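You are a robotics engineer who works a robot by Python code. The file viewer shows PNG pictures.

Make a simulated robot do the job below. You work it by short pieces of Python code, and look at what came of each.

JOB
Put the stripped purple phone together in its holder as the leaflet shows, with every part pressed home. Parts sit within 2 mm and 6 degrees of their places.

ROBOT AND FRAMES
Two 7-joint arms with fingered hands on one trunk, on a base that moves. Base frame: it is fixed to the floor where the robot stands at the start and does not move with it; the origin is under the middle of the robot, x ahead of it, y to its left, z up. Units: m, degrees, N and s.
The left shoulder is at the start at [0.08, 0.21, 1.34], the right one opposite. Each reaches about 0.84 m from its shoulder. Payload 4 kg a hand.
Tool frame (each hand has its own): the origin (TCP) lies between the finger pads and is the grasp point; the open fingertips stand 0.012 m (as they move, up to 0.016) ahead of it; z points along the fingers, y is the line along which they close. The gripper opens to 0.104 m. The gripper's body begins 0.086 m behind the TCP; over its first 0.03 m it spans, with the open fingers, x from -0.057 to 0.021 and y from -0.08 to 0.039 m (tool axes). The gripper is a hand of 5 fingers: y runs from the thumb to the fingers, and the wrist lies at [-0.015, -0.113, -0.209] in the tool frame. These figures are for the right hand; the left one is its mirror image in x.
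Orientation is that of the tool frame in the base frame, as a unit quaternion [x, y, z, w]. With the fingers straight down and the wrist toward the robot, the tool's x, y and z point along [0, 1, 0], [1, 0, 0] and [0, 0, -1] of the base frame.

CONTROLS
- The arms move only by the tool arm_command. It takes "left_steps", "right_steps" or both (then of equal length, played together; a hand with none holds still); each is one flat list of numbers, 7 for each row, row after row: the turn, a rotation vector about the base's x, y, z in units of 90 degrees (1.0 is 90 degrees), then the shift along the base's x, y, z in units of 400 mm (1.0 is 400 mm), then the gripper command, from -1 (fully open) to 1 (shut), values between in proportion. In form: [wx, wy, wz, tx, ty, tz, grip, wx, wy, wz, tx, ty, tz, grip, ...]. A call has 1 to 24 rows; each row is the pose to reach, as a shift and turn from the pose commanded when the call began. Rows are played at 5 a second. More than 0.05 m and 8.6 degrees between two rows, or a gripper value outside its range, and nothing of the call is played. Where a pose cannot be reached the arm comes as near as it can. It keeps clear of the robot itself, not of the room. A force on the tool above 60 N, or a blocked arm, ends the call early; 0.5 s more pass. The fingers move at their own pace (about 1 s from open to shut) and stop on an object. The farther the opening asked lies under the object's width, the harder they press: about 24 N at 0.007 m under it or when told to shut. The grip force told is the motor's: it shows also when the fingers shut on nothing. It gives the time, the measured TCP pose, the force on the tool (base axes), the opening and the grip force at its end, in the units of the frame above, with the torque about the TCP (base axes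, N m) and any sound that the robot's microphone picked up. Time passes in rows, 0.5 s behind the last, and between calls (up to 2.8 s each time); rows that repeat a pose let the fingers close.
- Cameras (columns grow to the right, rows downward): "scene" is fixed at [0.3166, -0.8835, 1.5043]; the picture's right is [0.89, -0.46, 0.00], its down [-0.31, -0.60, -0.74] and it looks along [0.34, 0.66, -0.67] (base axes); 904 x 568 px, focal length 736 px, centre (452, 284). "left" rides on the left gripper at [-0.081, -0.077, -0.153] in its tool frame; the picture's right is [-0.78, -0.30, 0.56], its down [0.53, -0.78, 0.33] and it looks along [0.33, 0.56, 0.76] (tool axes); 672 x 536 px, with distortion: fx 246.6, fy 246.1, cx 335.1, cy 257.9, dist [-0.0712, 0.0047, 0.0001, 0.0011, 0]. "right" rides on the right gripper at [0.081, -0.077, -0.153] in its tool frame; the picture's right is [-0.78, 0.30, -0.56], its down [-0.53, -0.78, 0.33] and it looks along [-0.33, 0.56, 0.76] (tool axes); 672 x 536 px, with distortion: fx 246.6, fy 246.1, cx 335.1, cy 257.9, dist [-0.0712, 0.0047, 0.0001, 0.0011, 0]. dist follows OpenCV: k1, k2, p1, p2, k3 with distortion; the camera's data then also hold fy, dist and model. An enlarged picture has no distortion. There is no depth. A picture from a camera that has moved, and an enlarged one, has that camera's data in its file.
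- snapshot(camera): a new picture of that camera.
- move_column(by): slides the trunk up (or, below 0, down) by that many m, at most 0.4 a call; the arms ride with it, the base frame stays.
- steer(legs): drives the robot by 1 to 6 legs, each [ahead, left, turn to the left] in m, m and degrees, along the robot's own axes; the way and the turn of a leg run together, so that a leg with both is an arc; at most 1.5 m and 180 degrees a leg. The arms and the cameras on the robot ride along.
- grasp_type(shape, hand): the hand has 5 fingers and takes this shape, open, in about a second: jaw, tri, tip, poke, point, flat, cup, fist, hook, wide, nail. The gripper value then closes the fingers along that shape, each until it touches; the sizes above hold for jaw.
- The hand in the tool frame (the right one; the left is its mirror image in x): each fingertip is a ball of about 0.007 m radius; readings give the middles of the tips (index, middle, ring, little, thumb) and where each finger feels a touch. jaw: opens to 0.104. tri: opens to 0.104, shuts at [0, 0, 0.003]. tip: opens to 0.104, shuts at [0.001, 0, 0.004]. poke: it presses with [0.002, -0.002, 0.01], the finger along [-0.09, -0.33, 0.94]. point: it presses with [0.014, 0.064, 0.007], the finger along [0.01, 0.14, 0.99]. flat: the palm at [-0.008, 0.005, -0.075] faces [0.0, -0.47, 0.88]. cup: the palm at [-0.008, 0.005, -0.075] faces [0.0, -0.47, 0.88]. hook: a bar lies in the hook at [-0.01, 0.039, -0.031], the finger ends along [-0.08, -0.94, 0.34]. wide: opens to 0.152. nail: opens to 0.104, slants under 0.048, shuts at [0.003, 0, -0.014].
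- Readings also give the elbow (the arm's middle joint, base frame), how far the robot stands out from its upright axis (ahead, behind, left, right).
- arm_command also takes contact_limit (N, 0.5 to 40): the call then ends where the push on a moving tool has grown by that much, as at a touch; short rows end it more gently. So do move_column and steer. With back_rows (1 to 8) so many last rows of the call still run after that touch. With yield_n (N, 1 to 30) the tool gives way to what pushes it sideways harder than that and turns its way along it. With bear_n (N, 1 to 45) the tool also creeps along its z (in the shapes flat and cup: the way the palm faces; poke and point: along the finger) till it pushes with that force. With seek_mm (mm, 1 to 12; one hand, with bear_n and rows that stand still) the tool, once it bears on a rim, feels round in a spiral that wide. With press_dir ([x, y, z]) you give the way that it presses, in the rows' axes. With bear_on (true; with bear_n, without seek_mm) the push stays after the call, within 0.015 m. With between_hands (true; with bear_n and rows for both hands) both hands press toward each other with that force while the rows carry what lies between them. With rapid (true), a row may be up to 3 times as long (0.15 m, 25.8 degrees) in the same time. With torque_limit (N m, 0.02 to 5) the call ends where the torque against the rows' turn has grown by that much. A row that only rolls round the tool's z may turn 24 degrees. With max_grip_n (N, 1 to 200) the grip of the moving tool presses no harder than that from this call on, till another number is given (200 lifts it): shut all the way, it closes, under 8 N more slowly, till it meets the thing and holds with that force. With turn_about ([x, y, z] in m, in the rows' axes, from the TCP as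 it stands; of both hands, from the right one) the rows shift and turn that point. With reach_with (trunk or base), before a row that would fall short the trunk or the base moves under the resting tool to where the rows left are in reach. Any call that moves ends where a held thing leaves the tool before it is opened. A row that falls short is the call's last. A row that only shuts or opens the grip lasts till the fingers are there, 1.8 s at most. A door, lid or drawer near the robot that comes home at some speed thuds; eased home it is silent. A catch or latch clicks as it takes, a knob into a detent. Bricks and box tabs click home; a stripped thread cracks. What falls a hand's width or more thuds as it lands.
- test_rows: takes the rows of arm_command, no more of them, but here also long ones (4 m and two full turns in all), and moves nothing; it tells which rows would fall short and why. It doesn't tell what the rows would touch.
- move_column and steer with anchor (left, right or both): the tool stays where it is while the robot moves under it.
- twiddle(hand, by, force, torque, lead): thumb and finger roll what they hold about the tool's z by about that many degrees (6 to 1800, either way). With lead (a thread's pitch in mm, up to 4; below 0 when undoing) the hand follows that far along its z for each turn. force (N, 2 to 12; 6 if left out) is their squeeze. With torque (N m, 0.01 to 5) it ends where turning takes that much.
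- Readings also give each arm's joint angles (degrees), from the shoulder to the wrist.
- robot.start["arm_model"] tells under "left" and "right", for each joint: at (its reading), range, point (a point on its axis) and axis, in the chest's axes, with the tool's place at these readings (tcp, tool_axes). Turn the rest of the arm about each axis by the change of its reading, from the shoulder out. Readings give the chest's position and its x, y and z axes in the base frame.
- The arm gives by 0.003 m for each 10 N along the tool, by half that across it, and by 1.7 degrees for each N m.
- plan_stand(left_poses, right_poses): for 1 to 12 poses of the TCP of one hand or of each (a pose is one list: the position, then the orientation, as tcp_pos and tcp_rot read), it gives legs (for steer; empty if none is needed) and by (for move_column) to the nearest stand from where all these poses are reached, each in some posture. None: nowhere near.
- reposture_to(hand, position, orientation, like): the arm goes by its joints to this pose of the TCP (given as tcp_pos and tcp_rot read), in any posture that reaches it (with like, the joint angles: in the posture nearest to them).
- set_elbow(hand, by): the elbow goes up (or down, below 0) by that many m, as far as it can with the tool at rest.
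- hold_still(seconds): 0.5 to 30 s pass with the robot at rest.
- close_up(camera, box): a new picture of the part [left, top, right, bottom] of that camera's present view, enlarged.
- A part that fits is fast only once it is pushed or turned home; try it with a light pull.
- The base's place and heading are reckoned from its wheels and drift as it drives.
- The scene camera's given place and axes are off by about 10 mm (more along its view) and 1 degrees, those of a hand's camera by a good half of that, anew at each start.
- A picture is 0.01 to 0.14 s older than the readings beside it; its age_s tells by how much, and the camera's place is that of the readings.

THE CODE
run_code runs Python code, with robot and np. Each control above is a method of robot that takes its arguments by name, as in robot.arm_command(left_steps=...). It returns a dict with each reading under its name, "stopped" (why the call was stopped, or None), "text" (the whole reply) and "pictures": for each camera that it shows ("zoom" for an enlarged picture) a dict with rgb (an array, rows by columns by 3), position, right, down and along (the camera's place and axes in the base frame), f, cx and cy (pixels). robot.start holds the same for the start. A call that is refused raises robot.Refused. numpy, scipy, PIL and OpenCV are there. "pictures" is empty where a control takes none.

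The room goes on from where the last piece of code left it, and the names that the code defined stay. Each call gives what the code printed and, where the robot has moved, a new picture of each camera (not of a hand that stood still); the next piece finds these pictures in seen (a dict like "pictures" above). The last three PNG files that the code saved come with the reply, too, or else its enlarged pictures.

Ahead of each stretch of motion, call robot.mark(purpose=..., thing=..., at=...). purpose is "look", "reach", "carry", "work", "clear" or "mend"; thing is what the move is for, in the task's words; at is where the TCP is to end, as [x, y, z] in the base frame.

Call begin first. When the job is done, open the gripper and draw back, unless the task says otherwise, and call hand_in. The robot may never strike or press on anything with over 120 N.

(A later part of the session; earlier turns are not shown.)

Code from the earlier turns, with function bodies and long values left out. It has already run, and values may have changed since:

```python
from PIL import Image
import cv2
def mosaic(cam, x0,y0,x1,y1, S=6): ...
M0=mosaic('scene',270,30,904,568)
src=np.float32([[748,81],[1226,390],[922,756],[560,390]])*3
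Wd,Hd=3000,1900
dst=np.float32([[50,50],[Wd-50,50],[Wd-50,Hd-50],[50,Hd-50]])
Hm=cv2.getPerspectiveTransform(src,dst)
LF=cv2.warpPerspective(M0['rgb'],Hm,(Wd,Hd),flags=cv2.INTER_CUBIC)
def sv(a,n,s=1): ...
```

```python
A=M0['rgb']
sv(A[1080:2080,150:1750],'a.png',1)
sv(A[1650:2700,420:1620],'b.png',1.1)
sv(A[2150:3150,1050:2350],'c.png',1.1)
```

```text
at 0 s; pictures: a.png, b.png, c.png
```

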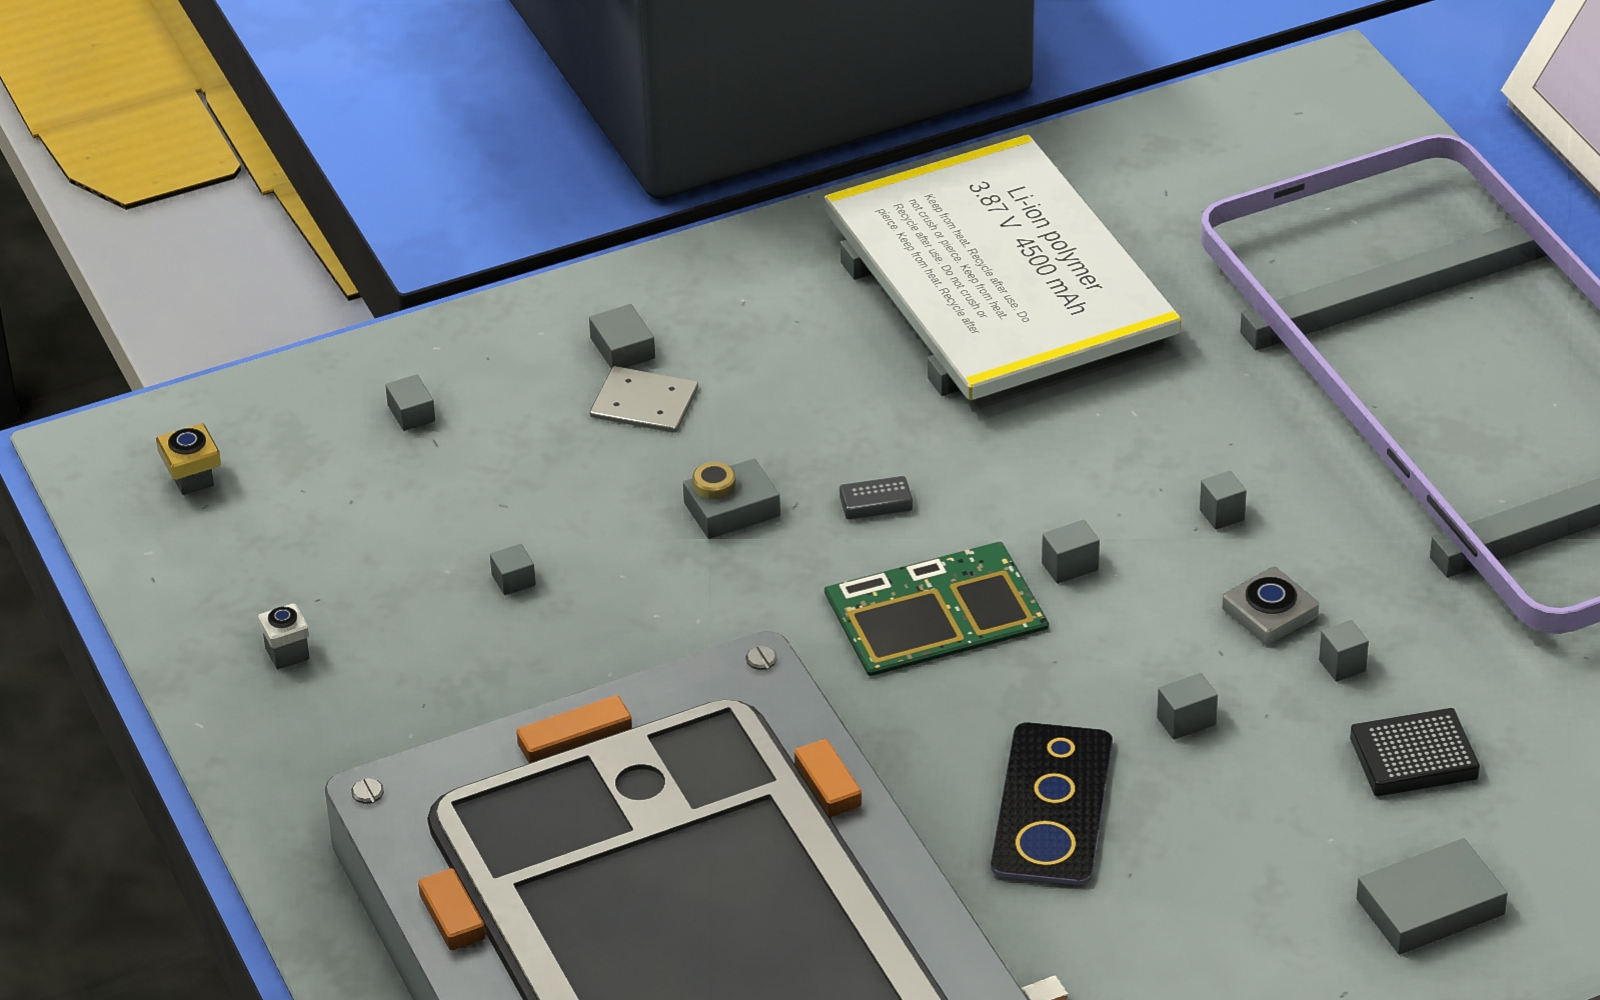

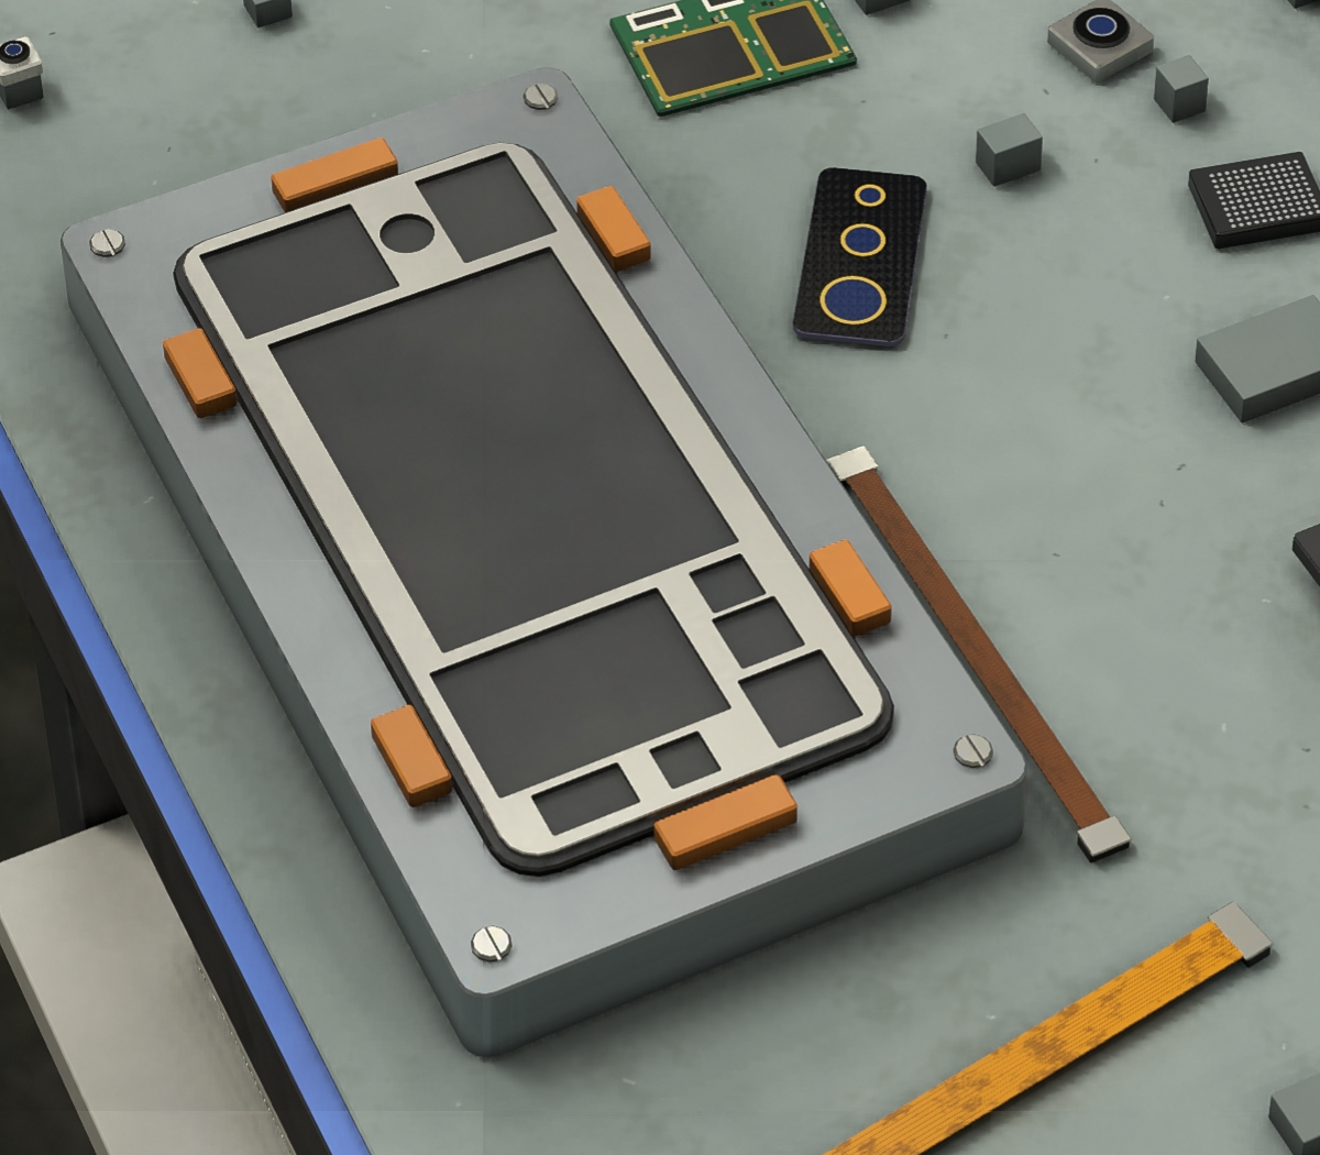

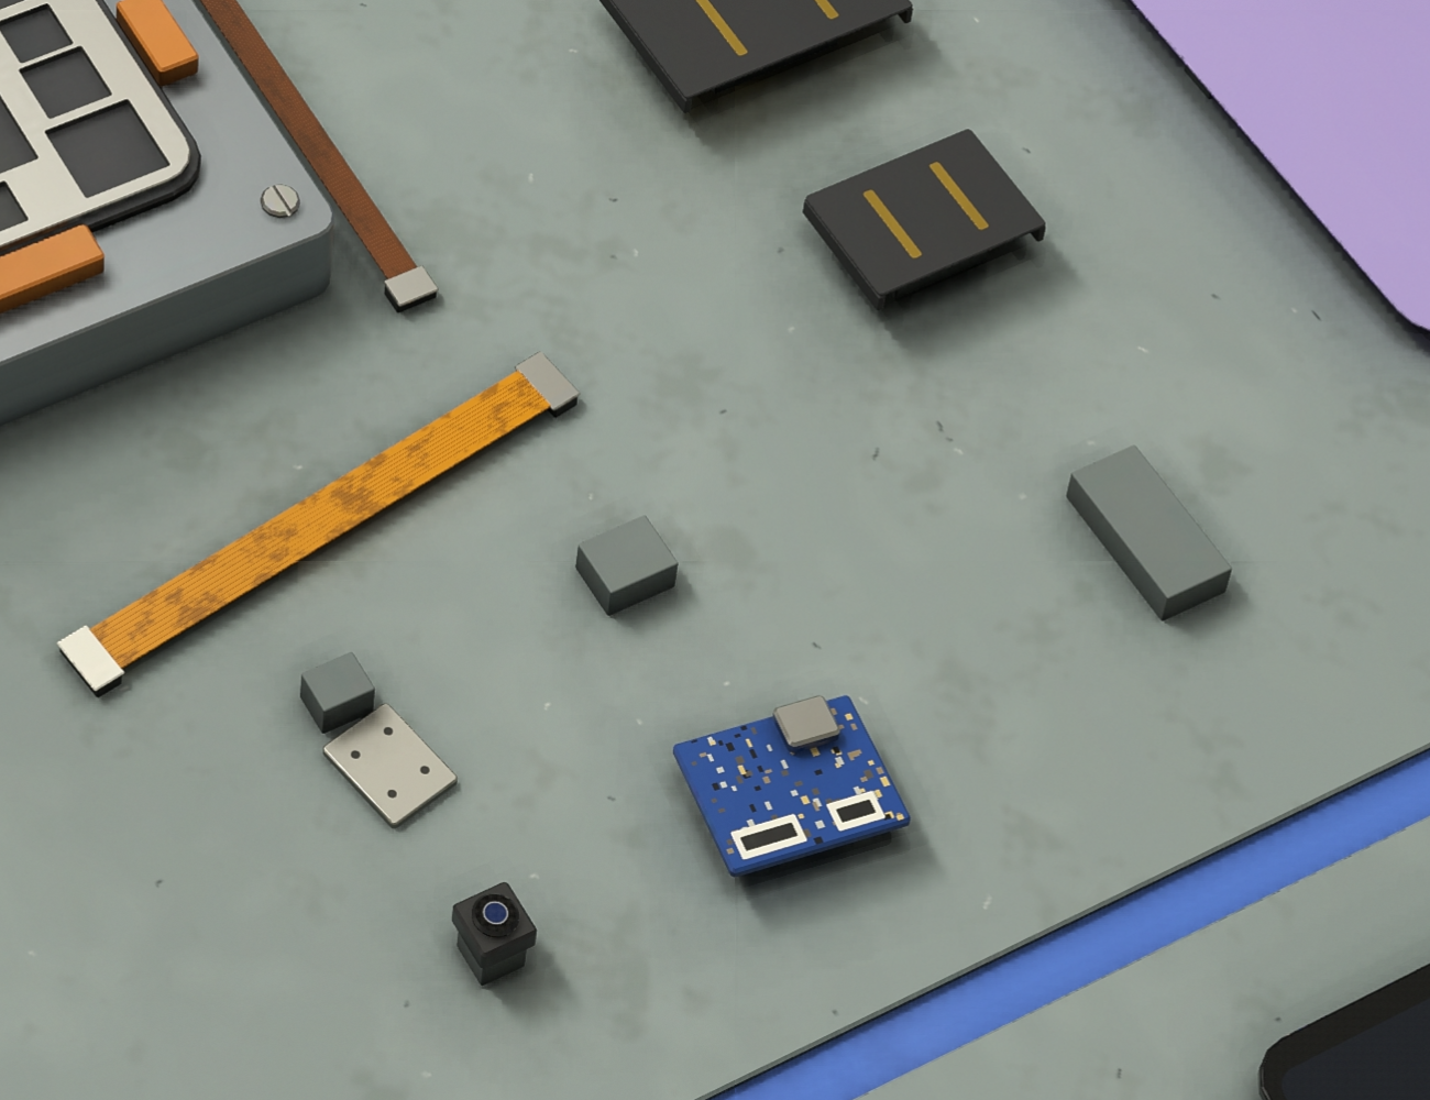

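```python
def zoom(cam,cx,cy,S=6):
    W,H=(904,568) if cam=='scene' else (672,536)
    w=W/S;h=H/S
    x=min(max(cx-w/2,0),W-w); y=min(max(cy-h/2,0),H-h)
    return robot.close_up(camera=cam,box=[float(x),float(y),float(x+w),float(y+h)])['pictures']['zoom']
ZL=zoom('left',540,190,2.5); ZR=zoom('right',270,190,2.8)
for z in (ZL,ZR): print(z['rgb'].shape,{k:v for k,v in z.items() if k!='rgb'})
sv(ZL['rgb'],'a.png',2); sv(ZR['rgb'],'b.png',2)
sv(A[1150:2550,1300:2750],'c.png',0.9)
```

```text
(538, 672, 3) {'position': array([ 0.3952, -0.135 ,  1.2469]), 'right': array([-0.2967, -0.7755, -0.5571]), 'down': array([-0.7772,  0.5352, -0.331 ]), 'along': array([ 0.5548,  0.3349, -0.7616]), 'f': 476.7, 'cx': -132.7, 'cy': 434.1, 'age_s': 0.034}
(538, 672, 3) {'position': array([ 0.2376, -0.2927,  1.2352]), 'right': array([ 0.2963, -0.7766,  0.556 ]), 'down': array([-0.7773, -0.5343, -0.332 ]), 'along': array([ 0.5549, -0.3338, -0.762 ]), 'f': 639.4, 'cx': 523.6, 'cy': 462.1, 'age_s': 0.016}
at 0 s; pictures: a.png, b.png, c.png
```

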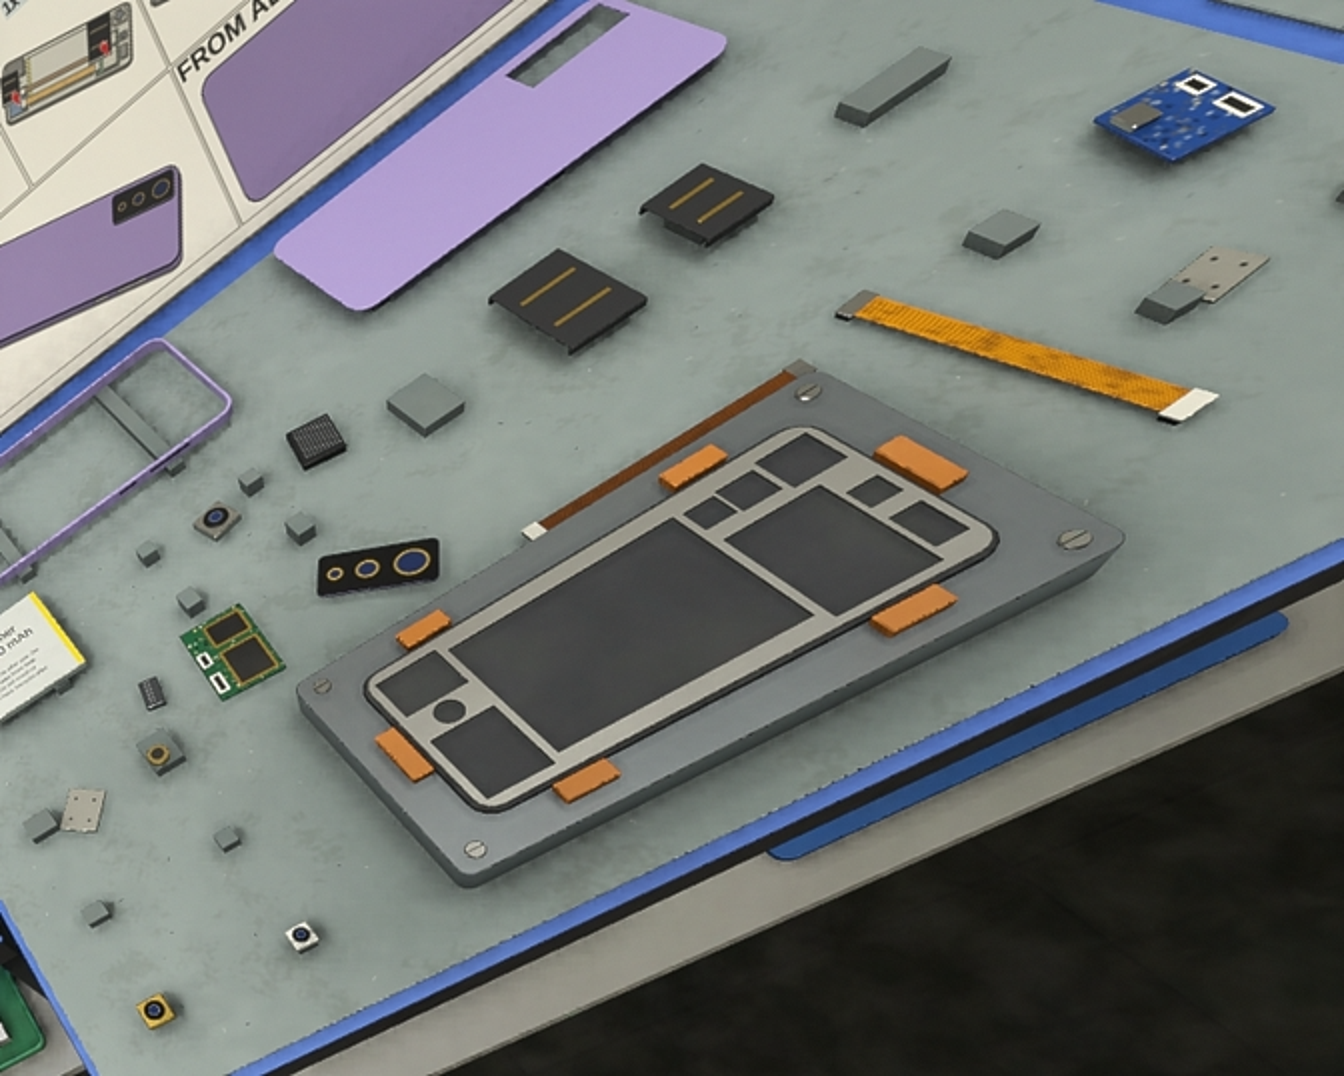

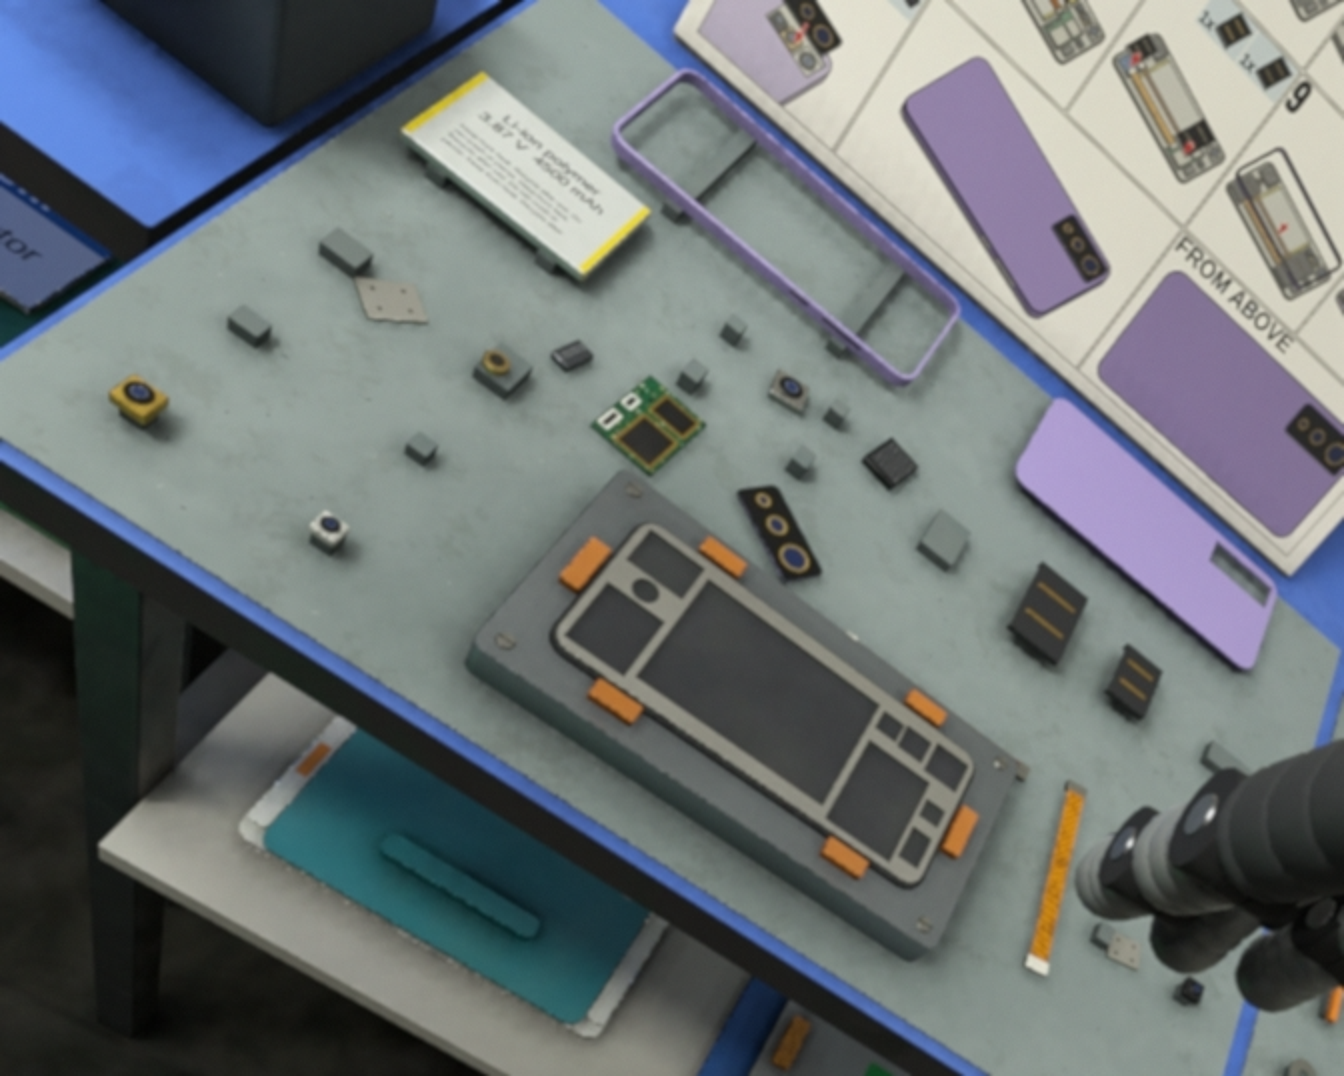

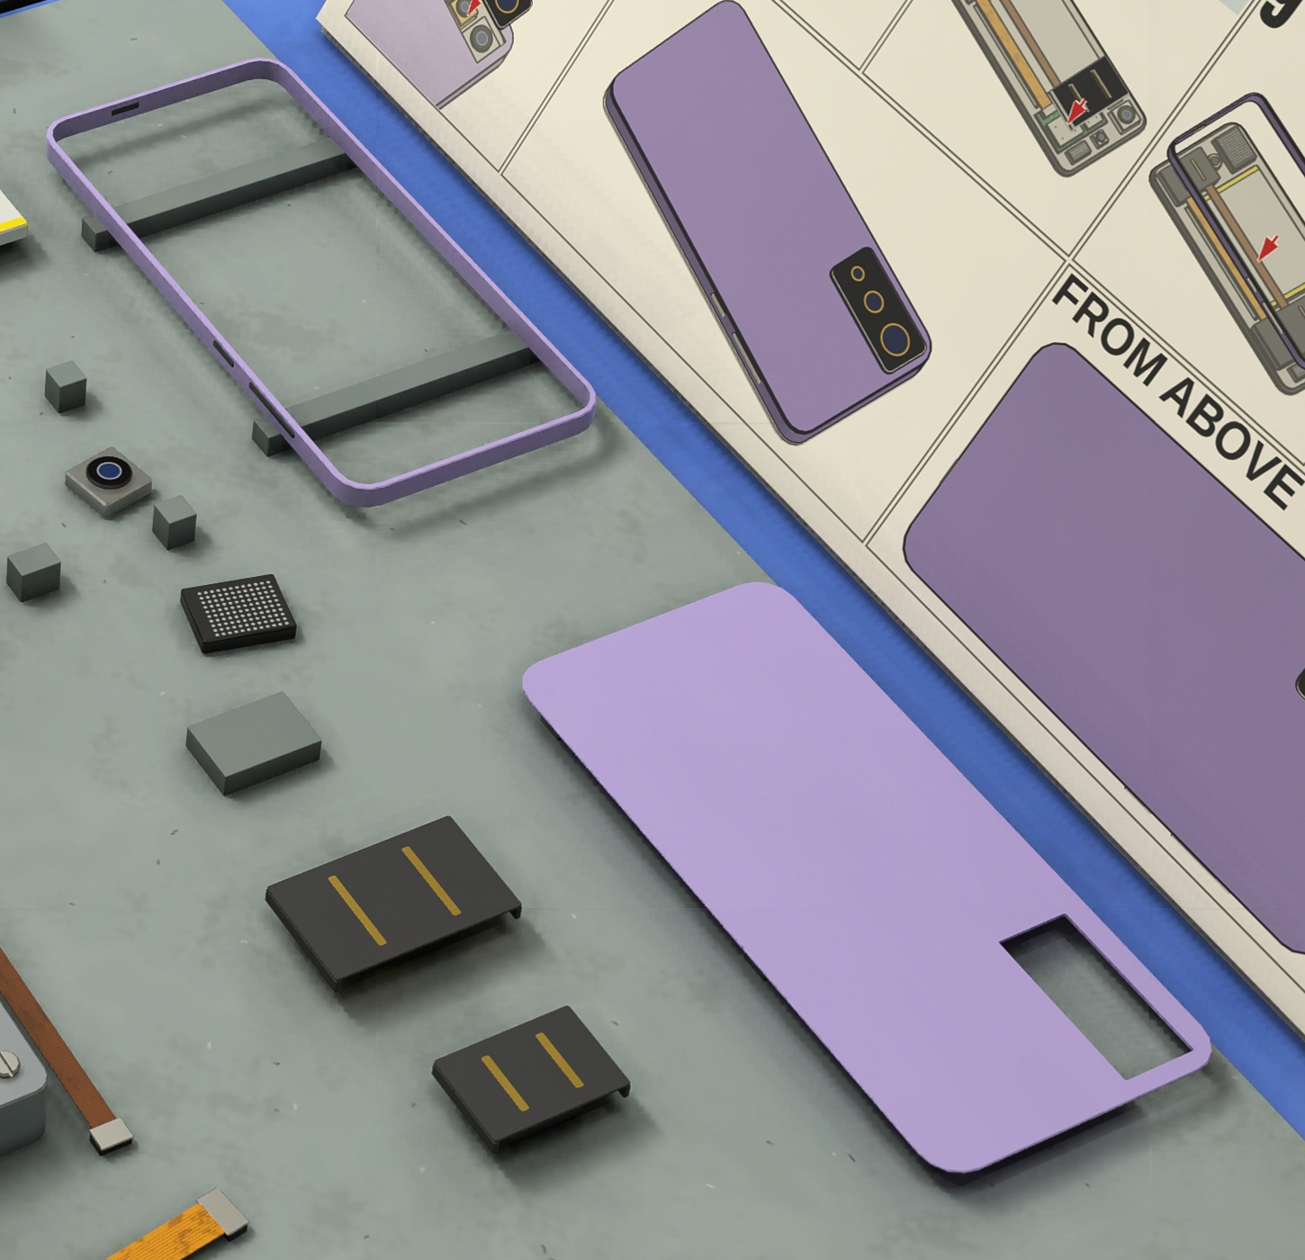

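```python
from scipy.spatial.transform import Rotation as Rot
from scipy.optimize import least_squares
np.set_printoptions(precision=4,suppress=True,linewidth=160)
def camR(c):
    R=np.array([c['right'],c['down'],c['along']],float).T
    u,_,vt=np.linalg.svd(R); return u@vt
def ray(c,u,v):
    d=camR(c)@np.array([(u-c['cx'])/c['f'],(v-c['cy'])/c['f'],1.]); return np.array(c['position'],float),d/np.linalg.norm(d)
def tri(rs):
    Aa=np.zeros((3,3));b=np.zeros(3)
    for o,d in rs:
        P=np.eye(3)-np.outer(d,d);Aa+=P;b+=P@o
    p=np.linalg.solve(Aa,b)
    return p,[np.linalg.norm(np.cross(p-o,d)) for o,d in rs]
def onz(c,u,v,z):
    o,d=ray(c,u,v); return o+d*(z-o[2])/d[2]
def proj(c,P):
    q=(np.atleast_2d(P)-c['position'])@camR(c)
    return np.stack([c['f']*q[:,0]/q[:,2]+c['cx'],c['f']*q[:,1]/q[:,2]+c['cy']],1)
pts={'sFL':((420+540/1.1,1650+96/1.1),(322,685),(633,489)),
'sNL':((420+107/1.1,1650+242/1.1),(475,849),(505,641)),
'sFR':((420+973/1.1,1650+750/1.1),(809,392),(1000,765)),
'sNR':((420+491/1.1,1650+943/1.1),(1073,539),(924,924)),
'gold':((150+187,1080+439),(154,1010),(140,391)),
'white':((150+282,1080+615),(301,934),(330,524)),
'big':((150+1272,1080+593),(216,517),(791,386)),
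'vib':((150+713,1080+474),(157,753),(496,360)),
'glassL':((150+1045,1080+842),(412,562),(794,558)),
}
for k,(a,b,c) in pts.items():
    p,e=tri([ray(M0,*a),ray(ZL,b[0]/2,b[1]/2),ray(ZR,c[0]/2,c[1]/2)]); print(k,p,np.round(e,4))
```

```text
sFL [ 0.6098 -0.2404  0.8052] [0.0082 0.0061 0.0024]
sNL [ 0.5158 -0.2392  0.8046] [0.0075 0.0059 0.0018]
sFR [ 0.6067 -0.4273  0.8061] [0.008  0.0076 0.0034]
sNR [ 0.5131 -0.426   0.8062] [0.0082 0.0076 0.0028]
gold [ 0.5219 -0.1046  0.7975] [0.0073 0.0046 0.0028]
white [ 0.5208 -0.1715  0.7968] [0.0074 0.0054 0.0021]
big [ 0.7299 -0.2627  0.7921] [0.0084 0.0062 0.0036]
vib [ 0.6298 -0.1708  0.796 ] [0.0081 0.0058 0.0026]
glassL [ 0.6473 -0.3061  0.7887] [0.0082 0.0064 0.0032]
at 0 s; pictures: none, as the robot has not moved
```

```python
def adj(c,x):
    d=dict(c); R=camR(c)@Rot.from_rotvec(x[3:]).as_matrix()
    d['position']=np.array(c['position'])+camR(c)@x[:3]; d['right'],d['down'],d['along']=R.T
    return d
pts.update({
'pB1':((420+269/1.1,1650+346/1.1),(559,752),(641,677)),
'pB2':((420+552/1.1,1650+247/1.1),(451,650),(707,581)),
'pB3':((420+738/1.1,1650+541/1.1),(674,518),(878,707)),
'pB4':((420+443/1.1,1650+651/1.1),(812,614),(820,802)),
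'bat1':((150+1181,1080+318),(86,660),(650,211)),
'glassS':((150+1061,1080+747),(335,574),(764,499)),
})
names=list(pts)
def res(x):
    cs=[adj(M0,x[0:6]),adj(ZL,x[6:12]),adj(ZR,x[12:18])]
    P=x[18:].reshape(-1,3); r=[]
    for i,k in enumerate(names):
        a,b,c=pts[k]
        r+=list((proj(cs[0],P[i])[0]-a)/1.5)+list((proj(cs[1],P[i])[0]-np.array(b)/2)/0.5)+list((proj(cs[2],P[i])[0]-np.array(c)/2)/0.7)
    r+=list(x[0:3]/0.008)+list(x[3:6]/0.012)+list(x[6:9]/0.004)+list(x[9:12]/0.007)+list(x[12:15]/0.004)+list(x[15:18]/0.007)
    r+=list((P[:4,2]-P[:4,2].mean())/0.0002)
    ii=[names.index(k) for k in ['pB1','pB2','pB3','pB4']]
    r+=list((P[ii,2]-P[ii,2].mean())/0.0002)
    return np.array(r)
x0=np.r_[np.zeros(18),np.concatenate([tri([ray(M0,*a),ray(ZL,b[0]/2,b[1]/2),ray(ZR,c[0]/2,c[1]/2)])[0] for a,b,c in pts.values()])]
s=least_squares(res,x0,loss='soft_l1',x_scale=0.01); print(s.x[:18].reshape(3,6),np.sqrt(np.mean(s.fun**2)))
for k,p in zip(names,s.x[18:].reshape(-1,3)): print(k,p)
XS=s.x[:6].copy(); XL=s.x[6:12].copy(); XR=s.x[12:18].copy()
def topview(c,x0,x1,y0,y1,z,res_):
    # picture: up=+x, left=+y
    xs=x1-np.arange(int(round((x1-x0)/res_)))*res_; ys=y1-np.arange(int(round((y1-y0)/res_)))*res_
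    X,Y=np.meshgrid(xs,ys,indexing='ij')
    uv=proj(c,np.stack([X.ravel(),Y.ravel(),np.full(X.size,z)],1)).astype(np.float32)
    return cv2.remap(c['rgb'],uv[:,0].reshape(X.shape),uv[:,1].reshape(X.shape),cv2.INTER_CUBIC)
def grid(im,x1,y1,res_,step,lab=1):
    im=np.ascontiguousarray(im.copy()); H,W=im.shape[:2]; ov=im.copy()
    for i in range(int(np.ceil((x1-H*res_)/step)),int(np.floor(x1/step))+1):
        r=int(round((x1-i*step)/res_)); cv2.line(ov,(0,r),(W,r),(255,0,0),1)
        if i%lab==0: cv2.putText(im,'%.3f'%(i*step),(2,r-2),0,0.45,(255,255,0),1);cv2.putText(ov,'%.3f'%(i*step),(2,r-2),0,0.45,(255,255,0),1)
    for j in range(int(np.ceil((y1-W*res_)/step)),int(np.floor(y1/step))+1):
        q=int(round((y1-j*step)/res_)); cv2.line(ov,(q,0),(q,H),(255,0,0),1)
        if j%lab==0: cv2.putText(im,'%.3f'%(j*step),(q+2,12),0,0.45,(255,255,0),1);cv2.putText(ov,'%.3f'%(j*step),(q+2,12),0,0.45,(255,255,0),1)
    return cv2.addWeighted(im,0.6,ov,0.4,0)
T=topview(adj(M0,XS),0.46,0.88,-0.66,-0.06,0.790,0.0004)
sv(grid(T,0.88,-0.06,0.0004,0.05),'a.png')
```

```text
[[ 0.0081  0.0019  0.0006  0.0114 -0.0038 -0.0019]
 [-0.0001  0.0025 -0.0056  0.0049  0.0017  0.0081]
 [-0.0007 -0.0019  0.0024  0.0011 -0.0025 -0.0006]] 7.841704603934093
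sFL [ 0.6085 -0.2402  0.8112]
sNL [ 0.5148 -0.2387  0.8112]
sFR [ 0.6056 -0.4258  0.8113]
sNR [ 0.5122 -0.424   0.8112]
gold [ 0.521  -0.1052  0.805 ]
white [ 0.5198 -0.1715  0.804 ]
big [ 0.7282 -0.2626  0.7978]
vib [ 0.6285 -0.1709  0.8023]
glassL [ 0.6459 -0.3054  0.7944]
pB1 [ 0.5315 -0.2816  0.8144]
pB2 [ 0.5904 -0.2827  0.8144]
pB3 [ 0.589  -0.366   0.8144]
pB4 [ 0.5304 -0.3646  0.8144]
bat1 [ 0.7544 -0.1723  0.8029]
glassS [ 0.663  -0.2812  0.7943]
at 0 s; pictures: a.png
```

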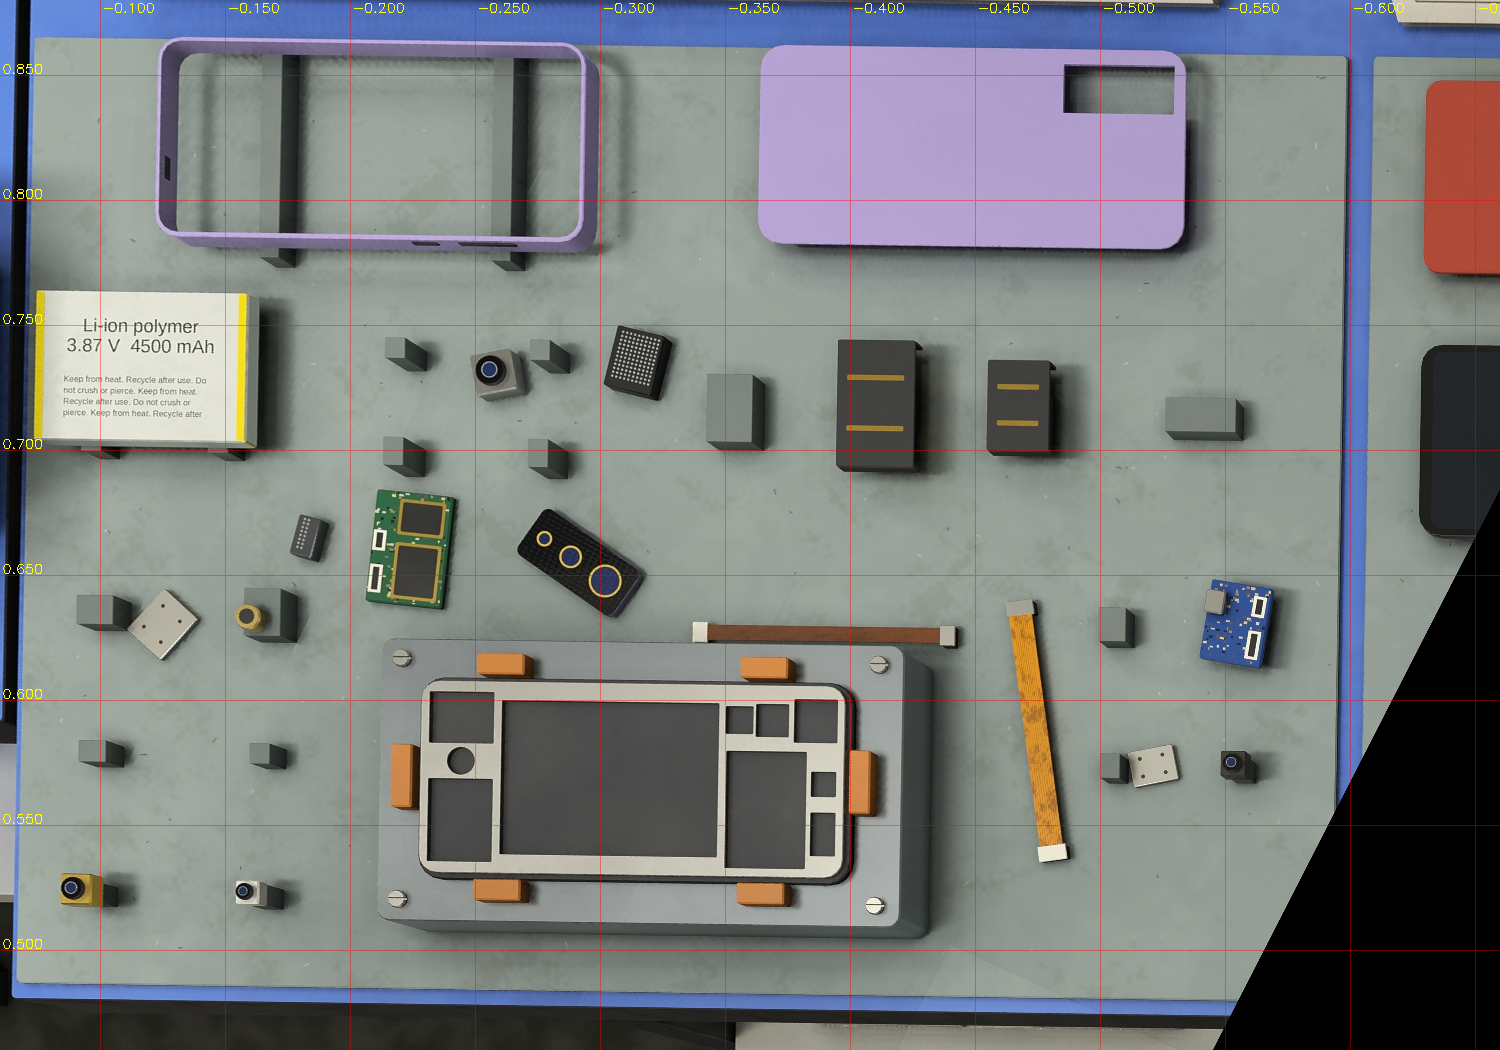

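```python
print(np.round(s.fun[:6*len(names)].reshape(-1,6),1))
def Rdown(yaw):  # yaw in deg of tool y from base +x
    return Rot.from_euler('z',yaw,degrees=True)*Rot.from_matrix(np.array([[0,1,0],[1,0,0],[0,0,-1.]]).T)
def pose(x,y,z,yaw): return [x,y,z]+list(Rdown(yaw).as_quat())
P=[pose(0.56,-0.26,0.81,0),pose(0.56,-0.40,0.81,0),pose(0.52,-0.105,0.80,0),pose(0.72,-0.13,0.80,0),pose(0.81,-0.22,0.80,0),pose(0.81,-0.46,0.80,0),pose(0.57,-0.56,0.80,0),pose(0.585,-0.47,0.79,90),pose(0.63,-0.125,0.79,45),pose(0.65,-0.29,0.79,-30),pose(0.56,-0.33,0.90,0)]
print(robot.plan_stand(right_poses=P))
P[7]=pose(0.585,-0.47,0.79,-80)
print(robot.plan_stand(left_poses=P))
```

```text
[[  0.2  -0.8   0.2   1.2   0.9   0.3]
 [ -0.   -0.    0.    0.3   0.3  -0.2]
 [ -0.1   0.5   0.   -0.   -0.3  -1.3]
 [  0.4  -0.1   0.3   0.   -1.1  -0.1]
 [ -0.   -0.    0.1  -0.7  -0.6   0.2]
 [ -0.1   0.1  -0.1   0.2   0.3  -0.2]
 [  0.2  -0.3   0.3   0.5   0.1   0.1]
 [  0.4  -0.1   0.6   1.1   0.1  -0.5]
 [  0.2  -0.1   0.2   0.   -0.3  -0.1]
 [  0.1  -0.1   0.1  -0.9  -3.3   0.2]
 [ -1.7   0.7  -0.9  -0.6   1.5  -0.4]
 [ -0.7   0.5  -0.3  -0.4   0.6  -0.7]
 [  0.5  -0.4  -0.1   0.9   0.6   2.1]
 [ -0.6   0.6 -50.9 -67.1  -0.    0.3]
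 [  0.4  -0.4   0.3   0.   -0.7   0.5]]
{'stopped': None, 'text': 'legs: [[0.225, -0.075, 0.0], [0.0, 0.0, 15.0]]\nby: -0.1', 'legs': [[0.225, -0.075, 0.0], [0.0, 0.0, 15.0]], 'by': -0.1, 'pictures': {}}
{'stopped': None, 'text': 'legs: [[0.3, -0.375, 0.0]]\nby: -0.1', 'legs': [[0.3, -0.375, 0.0]], 'by': -0.1, 'pictures': {}}
at 0 s; pictures: scene
```

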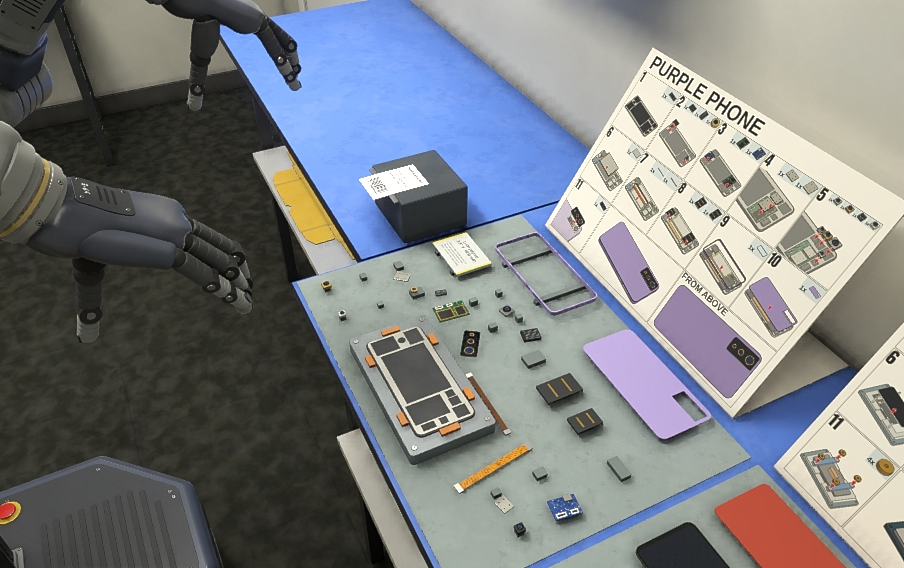

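```python
pts.pop('bat1'); names=list(pts)
x0=np.r_[np.zeros(18),np.concatenate([tri([ray(M0,*a),ray(ZL,b[0]/2,b[1]/2),ray(ZR,c[0]/2,c[1]/2)])[0] for a,b,c in pts.values()])]
s=least_squares(res,x0,loss='soft_l1',x_scale=0.01); print(s.x[:18].reshape(3,6),np.sqrt(np.mean(s.fun**2)))
XS=s.x[:6].copy(); XL=s.x[6:12].copy(); XR=s.x[12:18].copy()
AM=robot.start['arm_model']['right']
def fk(q):
    R=np.eye(3);t=np.zeros(3);J=[];ptsj=[]
    for i in range(7):
        a=np.array(AM['axis'][i]);a=a/np.linalg.norm(a);p=np.array(AM['point'][i])
        J.append((R@a,R@p+t))
        Ri=Rot.from_rotvec(a*np.radians(q[i]-AM['at'][i])).as_matrix()
        t=t+R@(p-Ri@p);R=R@Ri
    return R@np.array(AM['tcp'])+t,R@np.array(AM['tool_axes']).T,J
rng=np.array(AM['range'])
def ik(p,R,q0=None):
    q0=np.array(AM['at'] if q0 is None else q0,float); q0=np.clip(q0,rng[:,0]+1,rng[:,1]-1)
    mid=rng.mean(1);half=(rng[:,1]-rng[:,0])/2
    def f(q):
        pp,RR,_=fk(q)
        return np.r_[(pp-p)*1000,Rot.from_matrix(RR@R.T).as_rotvec()*200,0.5*((q-mid)/half)**3]
    s=least_squares(f,q0,bounds=(rng[:,0],rng[:,1]),max_nfev=60)
    return s.x,np.linalg.norm(s.fun[:6]),np.min(np.minimum(s.x-rng[:,0],rng[:,1]-s.x))
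tests=[(0.56,-0.26,0.81,0),(0.56,-0.40,0.81,0),(0.52,-0.105,0.80,0),(0.72,-0.13,0.80,0),(0.81,-0.22,0.80,0),(0.81,-0.46,0.80,0),(0.57,-0.56,0.80,0),(0.585,-0.47,0.79,97),(0.585,-0.47,0.79,-83),(0.63,-0.125,0.79,45),(0.65,-0.29,0.79,-35),(0.56,-0.33,0.90,0),(0.73,-0.315,0.79,75),(0.58,-0.26,0.81,90),(0.54,-0.39,0.81,90),(0.58,-0.26,0.81,-90)]
for st in [(0.12,0,-0.1),(0.15,-0.1,-0.1),(0.15,-0.1,-0.2),(0.15,-0.1,-0.3),(0.15,-0.2,-0.2)]:
    ch=np.array([0.003+st[0],st[1],1.34+st[2]]); out=[]
    for x,y,z,yaw in tests:
        q,e,m=ik(np.array([x,y,z])-ch,Rdown(yaw).as_matrix(),[30,20,0,80,20,-70,-20]); out.append('%d/%d'%(e,m))
    print(st,out)
# base front
def undist(c,u,v):
    K=np.array([[c['f'],0,c['cx']],[0,c['fy'],c['cy']],[0,0,1]]);n=cv2.undistortPoints(np.array([[[u,v]]],float),K,np.array(c['dist']))[0,0]
    return n[0]*c['f']+c['cx'],n[1]*c['f']+c['cy']
L0=robot.start['pictures']['left'];R0=robot.start['pictures']['right'];S0=robot.start['pictures']['scene']
print(tri([ray(L0,*undist(L0,632,524)),ray(R0,*undist(R0,59,459))]))
for z in (0.15,0.25,0.35): print(z,onz(S0,105,457,z),onz(S0,190,483,z),onz(S0,222,565,z),onz(R0,*undist(R0,45,303),z),onz(R0,*undist(R0,118,340),z),onz(R0,*undist(R0,130,395),z))
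```

```text
[[ 0.0083  0.0032  0.0019  0.0131 -0.0052 -0.002 ]
 [-0.0006  0.0027 -0.0046  0.0047  0.0068  0.0068]
 [-0.0001 -0.0014  0.0021  0.0014 -0.0025 -0.0005]] 0.6257524148073781
(0.12, 0, -0.1) ['0/42', '0/42', '0/39', '0/55', '0/39', '7/0', '0/41', '4/0', '0/43', '0/47', '0/49', '0/29', '6/0', '0/21', '0/16', '0/14']
(0.15, -0.1, -0.1) ['0/36', '0/40', '0/43', '0/52', '0/48', '0/39', '0/39', '0/19', '0/33', '0/53', '0/42', '0/24', '0/35', '0/20', '0/15', '0/6']
(0.15, -0.1, -0.2) ['0/23', '0/26', '0/19', '0/36', '0/45', '0/48', '0/23', '0/14', '0/15', '0/36', '0/26', '0/7', '0/25', '0/17', '0/14', '0/11']
(0.15, -0.1, -0.3) ['0/2', '0/9', '0/2', '0/19', '0/31', '0/34', '0/8', '0/16', '0/15', '0/27', '0/10', '0/14', '0/18', '0/18', '0/23', '0/11']
(0.15, -0.2, -0.2) ['0/24', '0/23', '0/14', '0/35', '0/46', '0/46', '0/26', '0/18', '0/6', '0/42', '0/19', '0/4', '0/30', '0/18', '0/11', '0/10']
(array([-0.1017, -0.1894,  0.1901]), [np.float64(0.0044276743655191405), np.float64(0.004427674365519174)])
0.15 [0.0739 0.2894 0.15  ] [0.2234 0.1393 0.15  ] [ 0.2375 -0.0717  0.15  ] [0.2364 0.1157 0.15  ] [ 0.2339 -0.1303  0.15  ] [ 0.1016 -0.2589  0.15  ]
0.25 [0.0918 0.2028 0.25  ] [0.2303 0.0637 0.25  ] [ 0.2433 -0.1316  0.25  ] [0.2365 0.078  0.25  ] [ 0.2342 -0.1452  0.25  ] [ 0.1141 -0.262   0.25  ]
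0.35 [0.1098 0.1162 0.35  ] [ 0.2372 -0.0118  0.35  ] [ 0.2491 -0.1916  0.35  ] [0.2366 0.0404 0.35  ] [ 0.2346 -0.1602  0.35  ] [ 0.1267 -0.2651  0.35  ]
at 0 s; pictures: none, as the robot has not moved
```

```python
SC=adj(M0,XS)
def tv(c,x,y,z,h=0.02,res_=0.0001,hy=None):
    hy=hy or h
    return topview(c,x-h,x+h,y-hy,y+hy,z,res_)
a=tv(SC,0.727,-0.321,0.797,0.02,0.00007); b=tv(SC,0.657,-0.192,0.797,0.02,0.00007)
sv(np.hstack([a,b]),'a.png')
sv(np.hstack([cv2.resize(LF[45:150,730:1050],None,fx=4,fy=4,interpolation=cv2.INTER_CUBIC)]),'b.png')
sv(np.hstack([cv2.resize(LF[230:390,690:830],None,fx=4,fy=4,interpolation=cv2.INTER_CUBIC),cv2.resize(LF[870:1030,120:260],None,fx=4,fy=4,interpolation=cv2.INTER_CUBIC),cv2.resize(LF[885:1045,1860:2000],None,fx=4,fy=4,interpolation=cv2.INTER_CUBIC)]),'c.png')
```

```text
at 0 s; pictures: a.png, b.png, c.png
```

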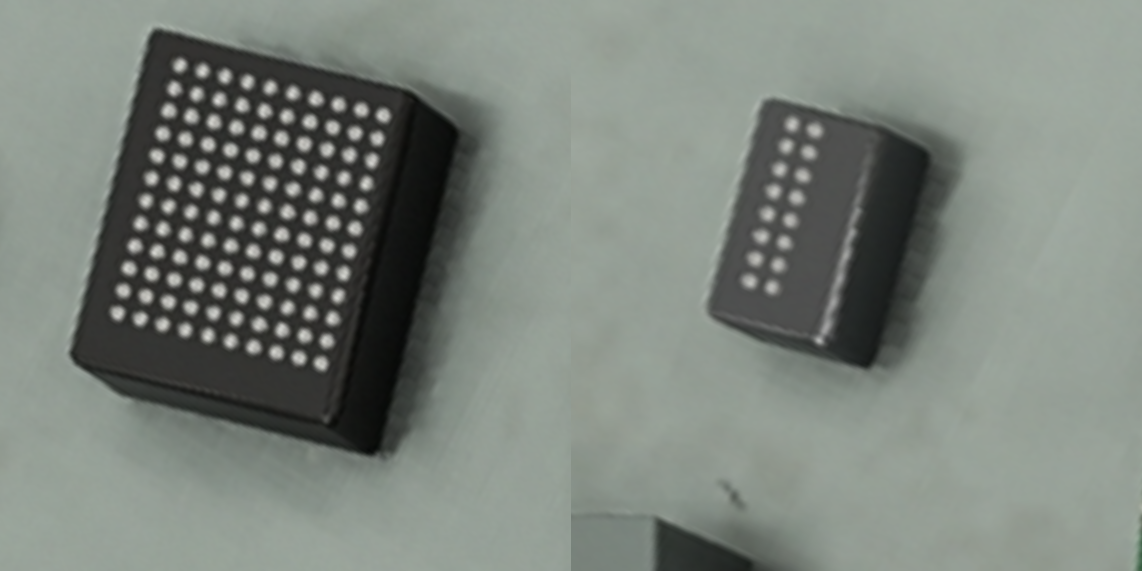

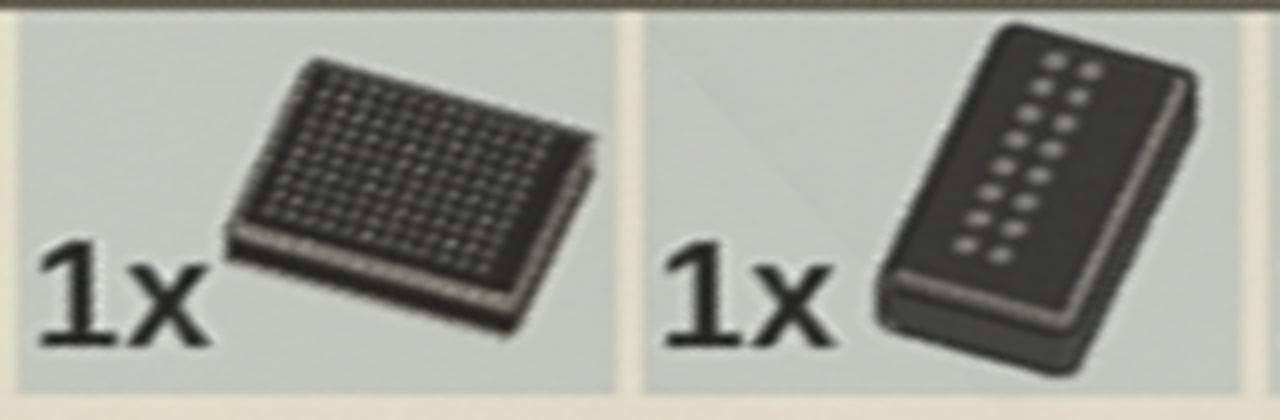

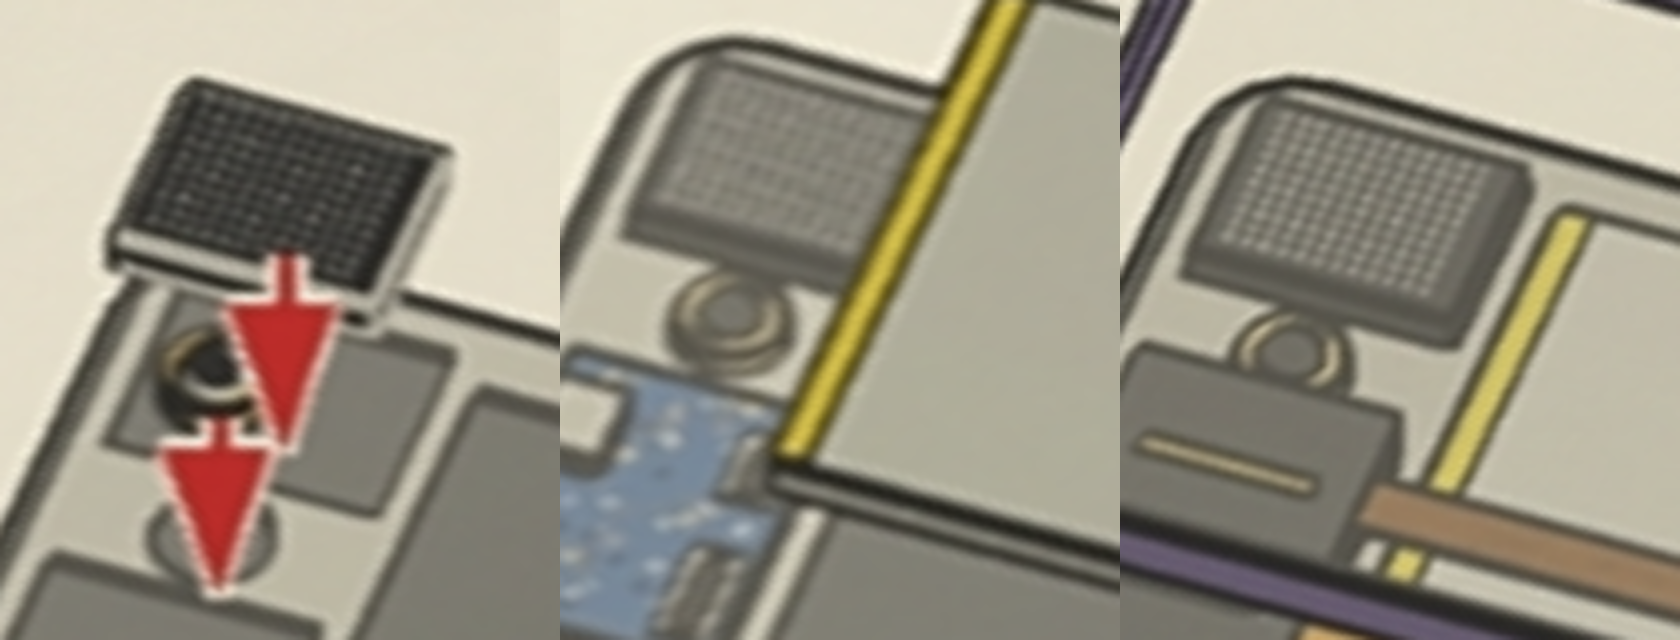

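```python
robot.mark(purpose='reach',thing='loudspeaker',at=[0.727,-0.321,0.80])
r=robot.steer(legs=[[0.14,-0.10,0]]); print(r['stopped'],r['robot x, y, heading'])
r=robot.move_column(by=-0.10); print(r['stopped'])
r=robot.grasp_type(shape='nail',hand='right'); print(r['text'])
```

```text
None [0.1364, -0.0983, 0.0]
None
time: 4.8
left_tcp_pos: [0.6099, -0.1506, 0.9948]
left_tcp_rot: [0.707, 0.707, -0.001, -0.001]
left_wrist_force: [0.1, 0.4, -0.4]
left_moment: [-0.01, -0.02, -0.02]
left_gripper_width: 0.1036
left_gripper_force: 0.0
left_shape: jaw
left_fingertips: [[-0.0055, 0.0583, 0.0033], [0.0108, 0.0591, 0.0035], [0.0282, 0.0602, 0.0004], [0.0423, 0.0571, -0.0182], [-0.0004, -0.0589, 0.0023]]
left_joint angles: [-36.9, 36.7, -6.4, 95.6, -21.0, -102.9, 32.8]
left_elbow: [0.3468, 0.0155, 0.9859]
right_tcp_pos: [0.4485, -0.471, 0.9813]
right_tcp_rot: [0.707, 0.707, -0.001, -0.001]
right_wrist_force: [-0.1, 0.2, -0.1]
right_moment: [0.02, -0.01, 0.01]
right_gripper_width: 0.0978
right_gripper_force: 0.1
right_shape: nail
right_fingertips: [[0.0, 0.0585, 0.0022], [-0.0089, -0.0036, -0.0461], [-0.0251, -0.0071, -0.0532], [-0.0358, -0.0102, -0.0558], [-0.0014, -0.0589, 0.0021]]
right_joint angles: [56.4, 12.3, 0.1, 129.8, 33.6, -115.2, -34.4]
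right_elbow: [0.2426, -0.3431, 0.9428]
trunk travel left (down, up): [-0.615, 0.225]
robot x, y, heading: [0.1363, -0.0982, 0.0]
stands out: [0.549, 0.27, 0.299, 0.438]
chest position: [0.1387, -0.0994, 1.2407]
chest axes: [[1.0, 0.0012, -0.0018], [-0.0012, 1.0, 0.0011], [0.0018, -0.0011, 1.0]]
at 5 s; pictures: scene, right, left
```

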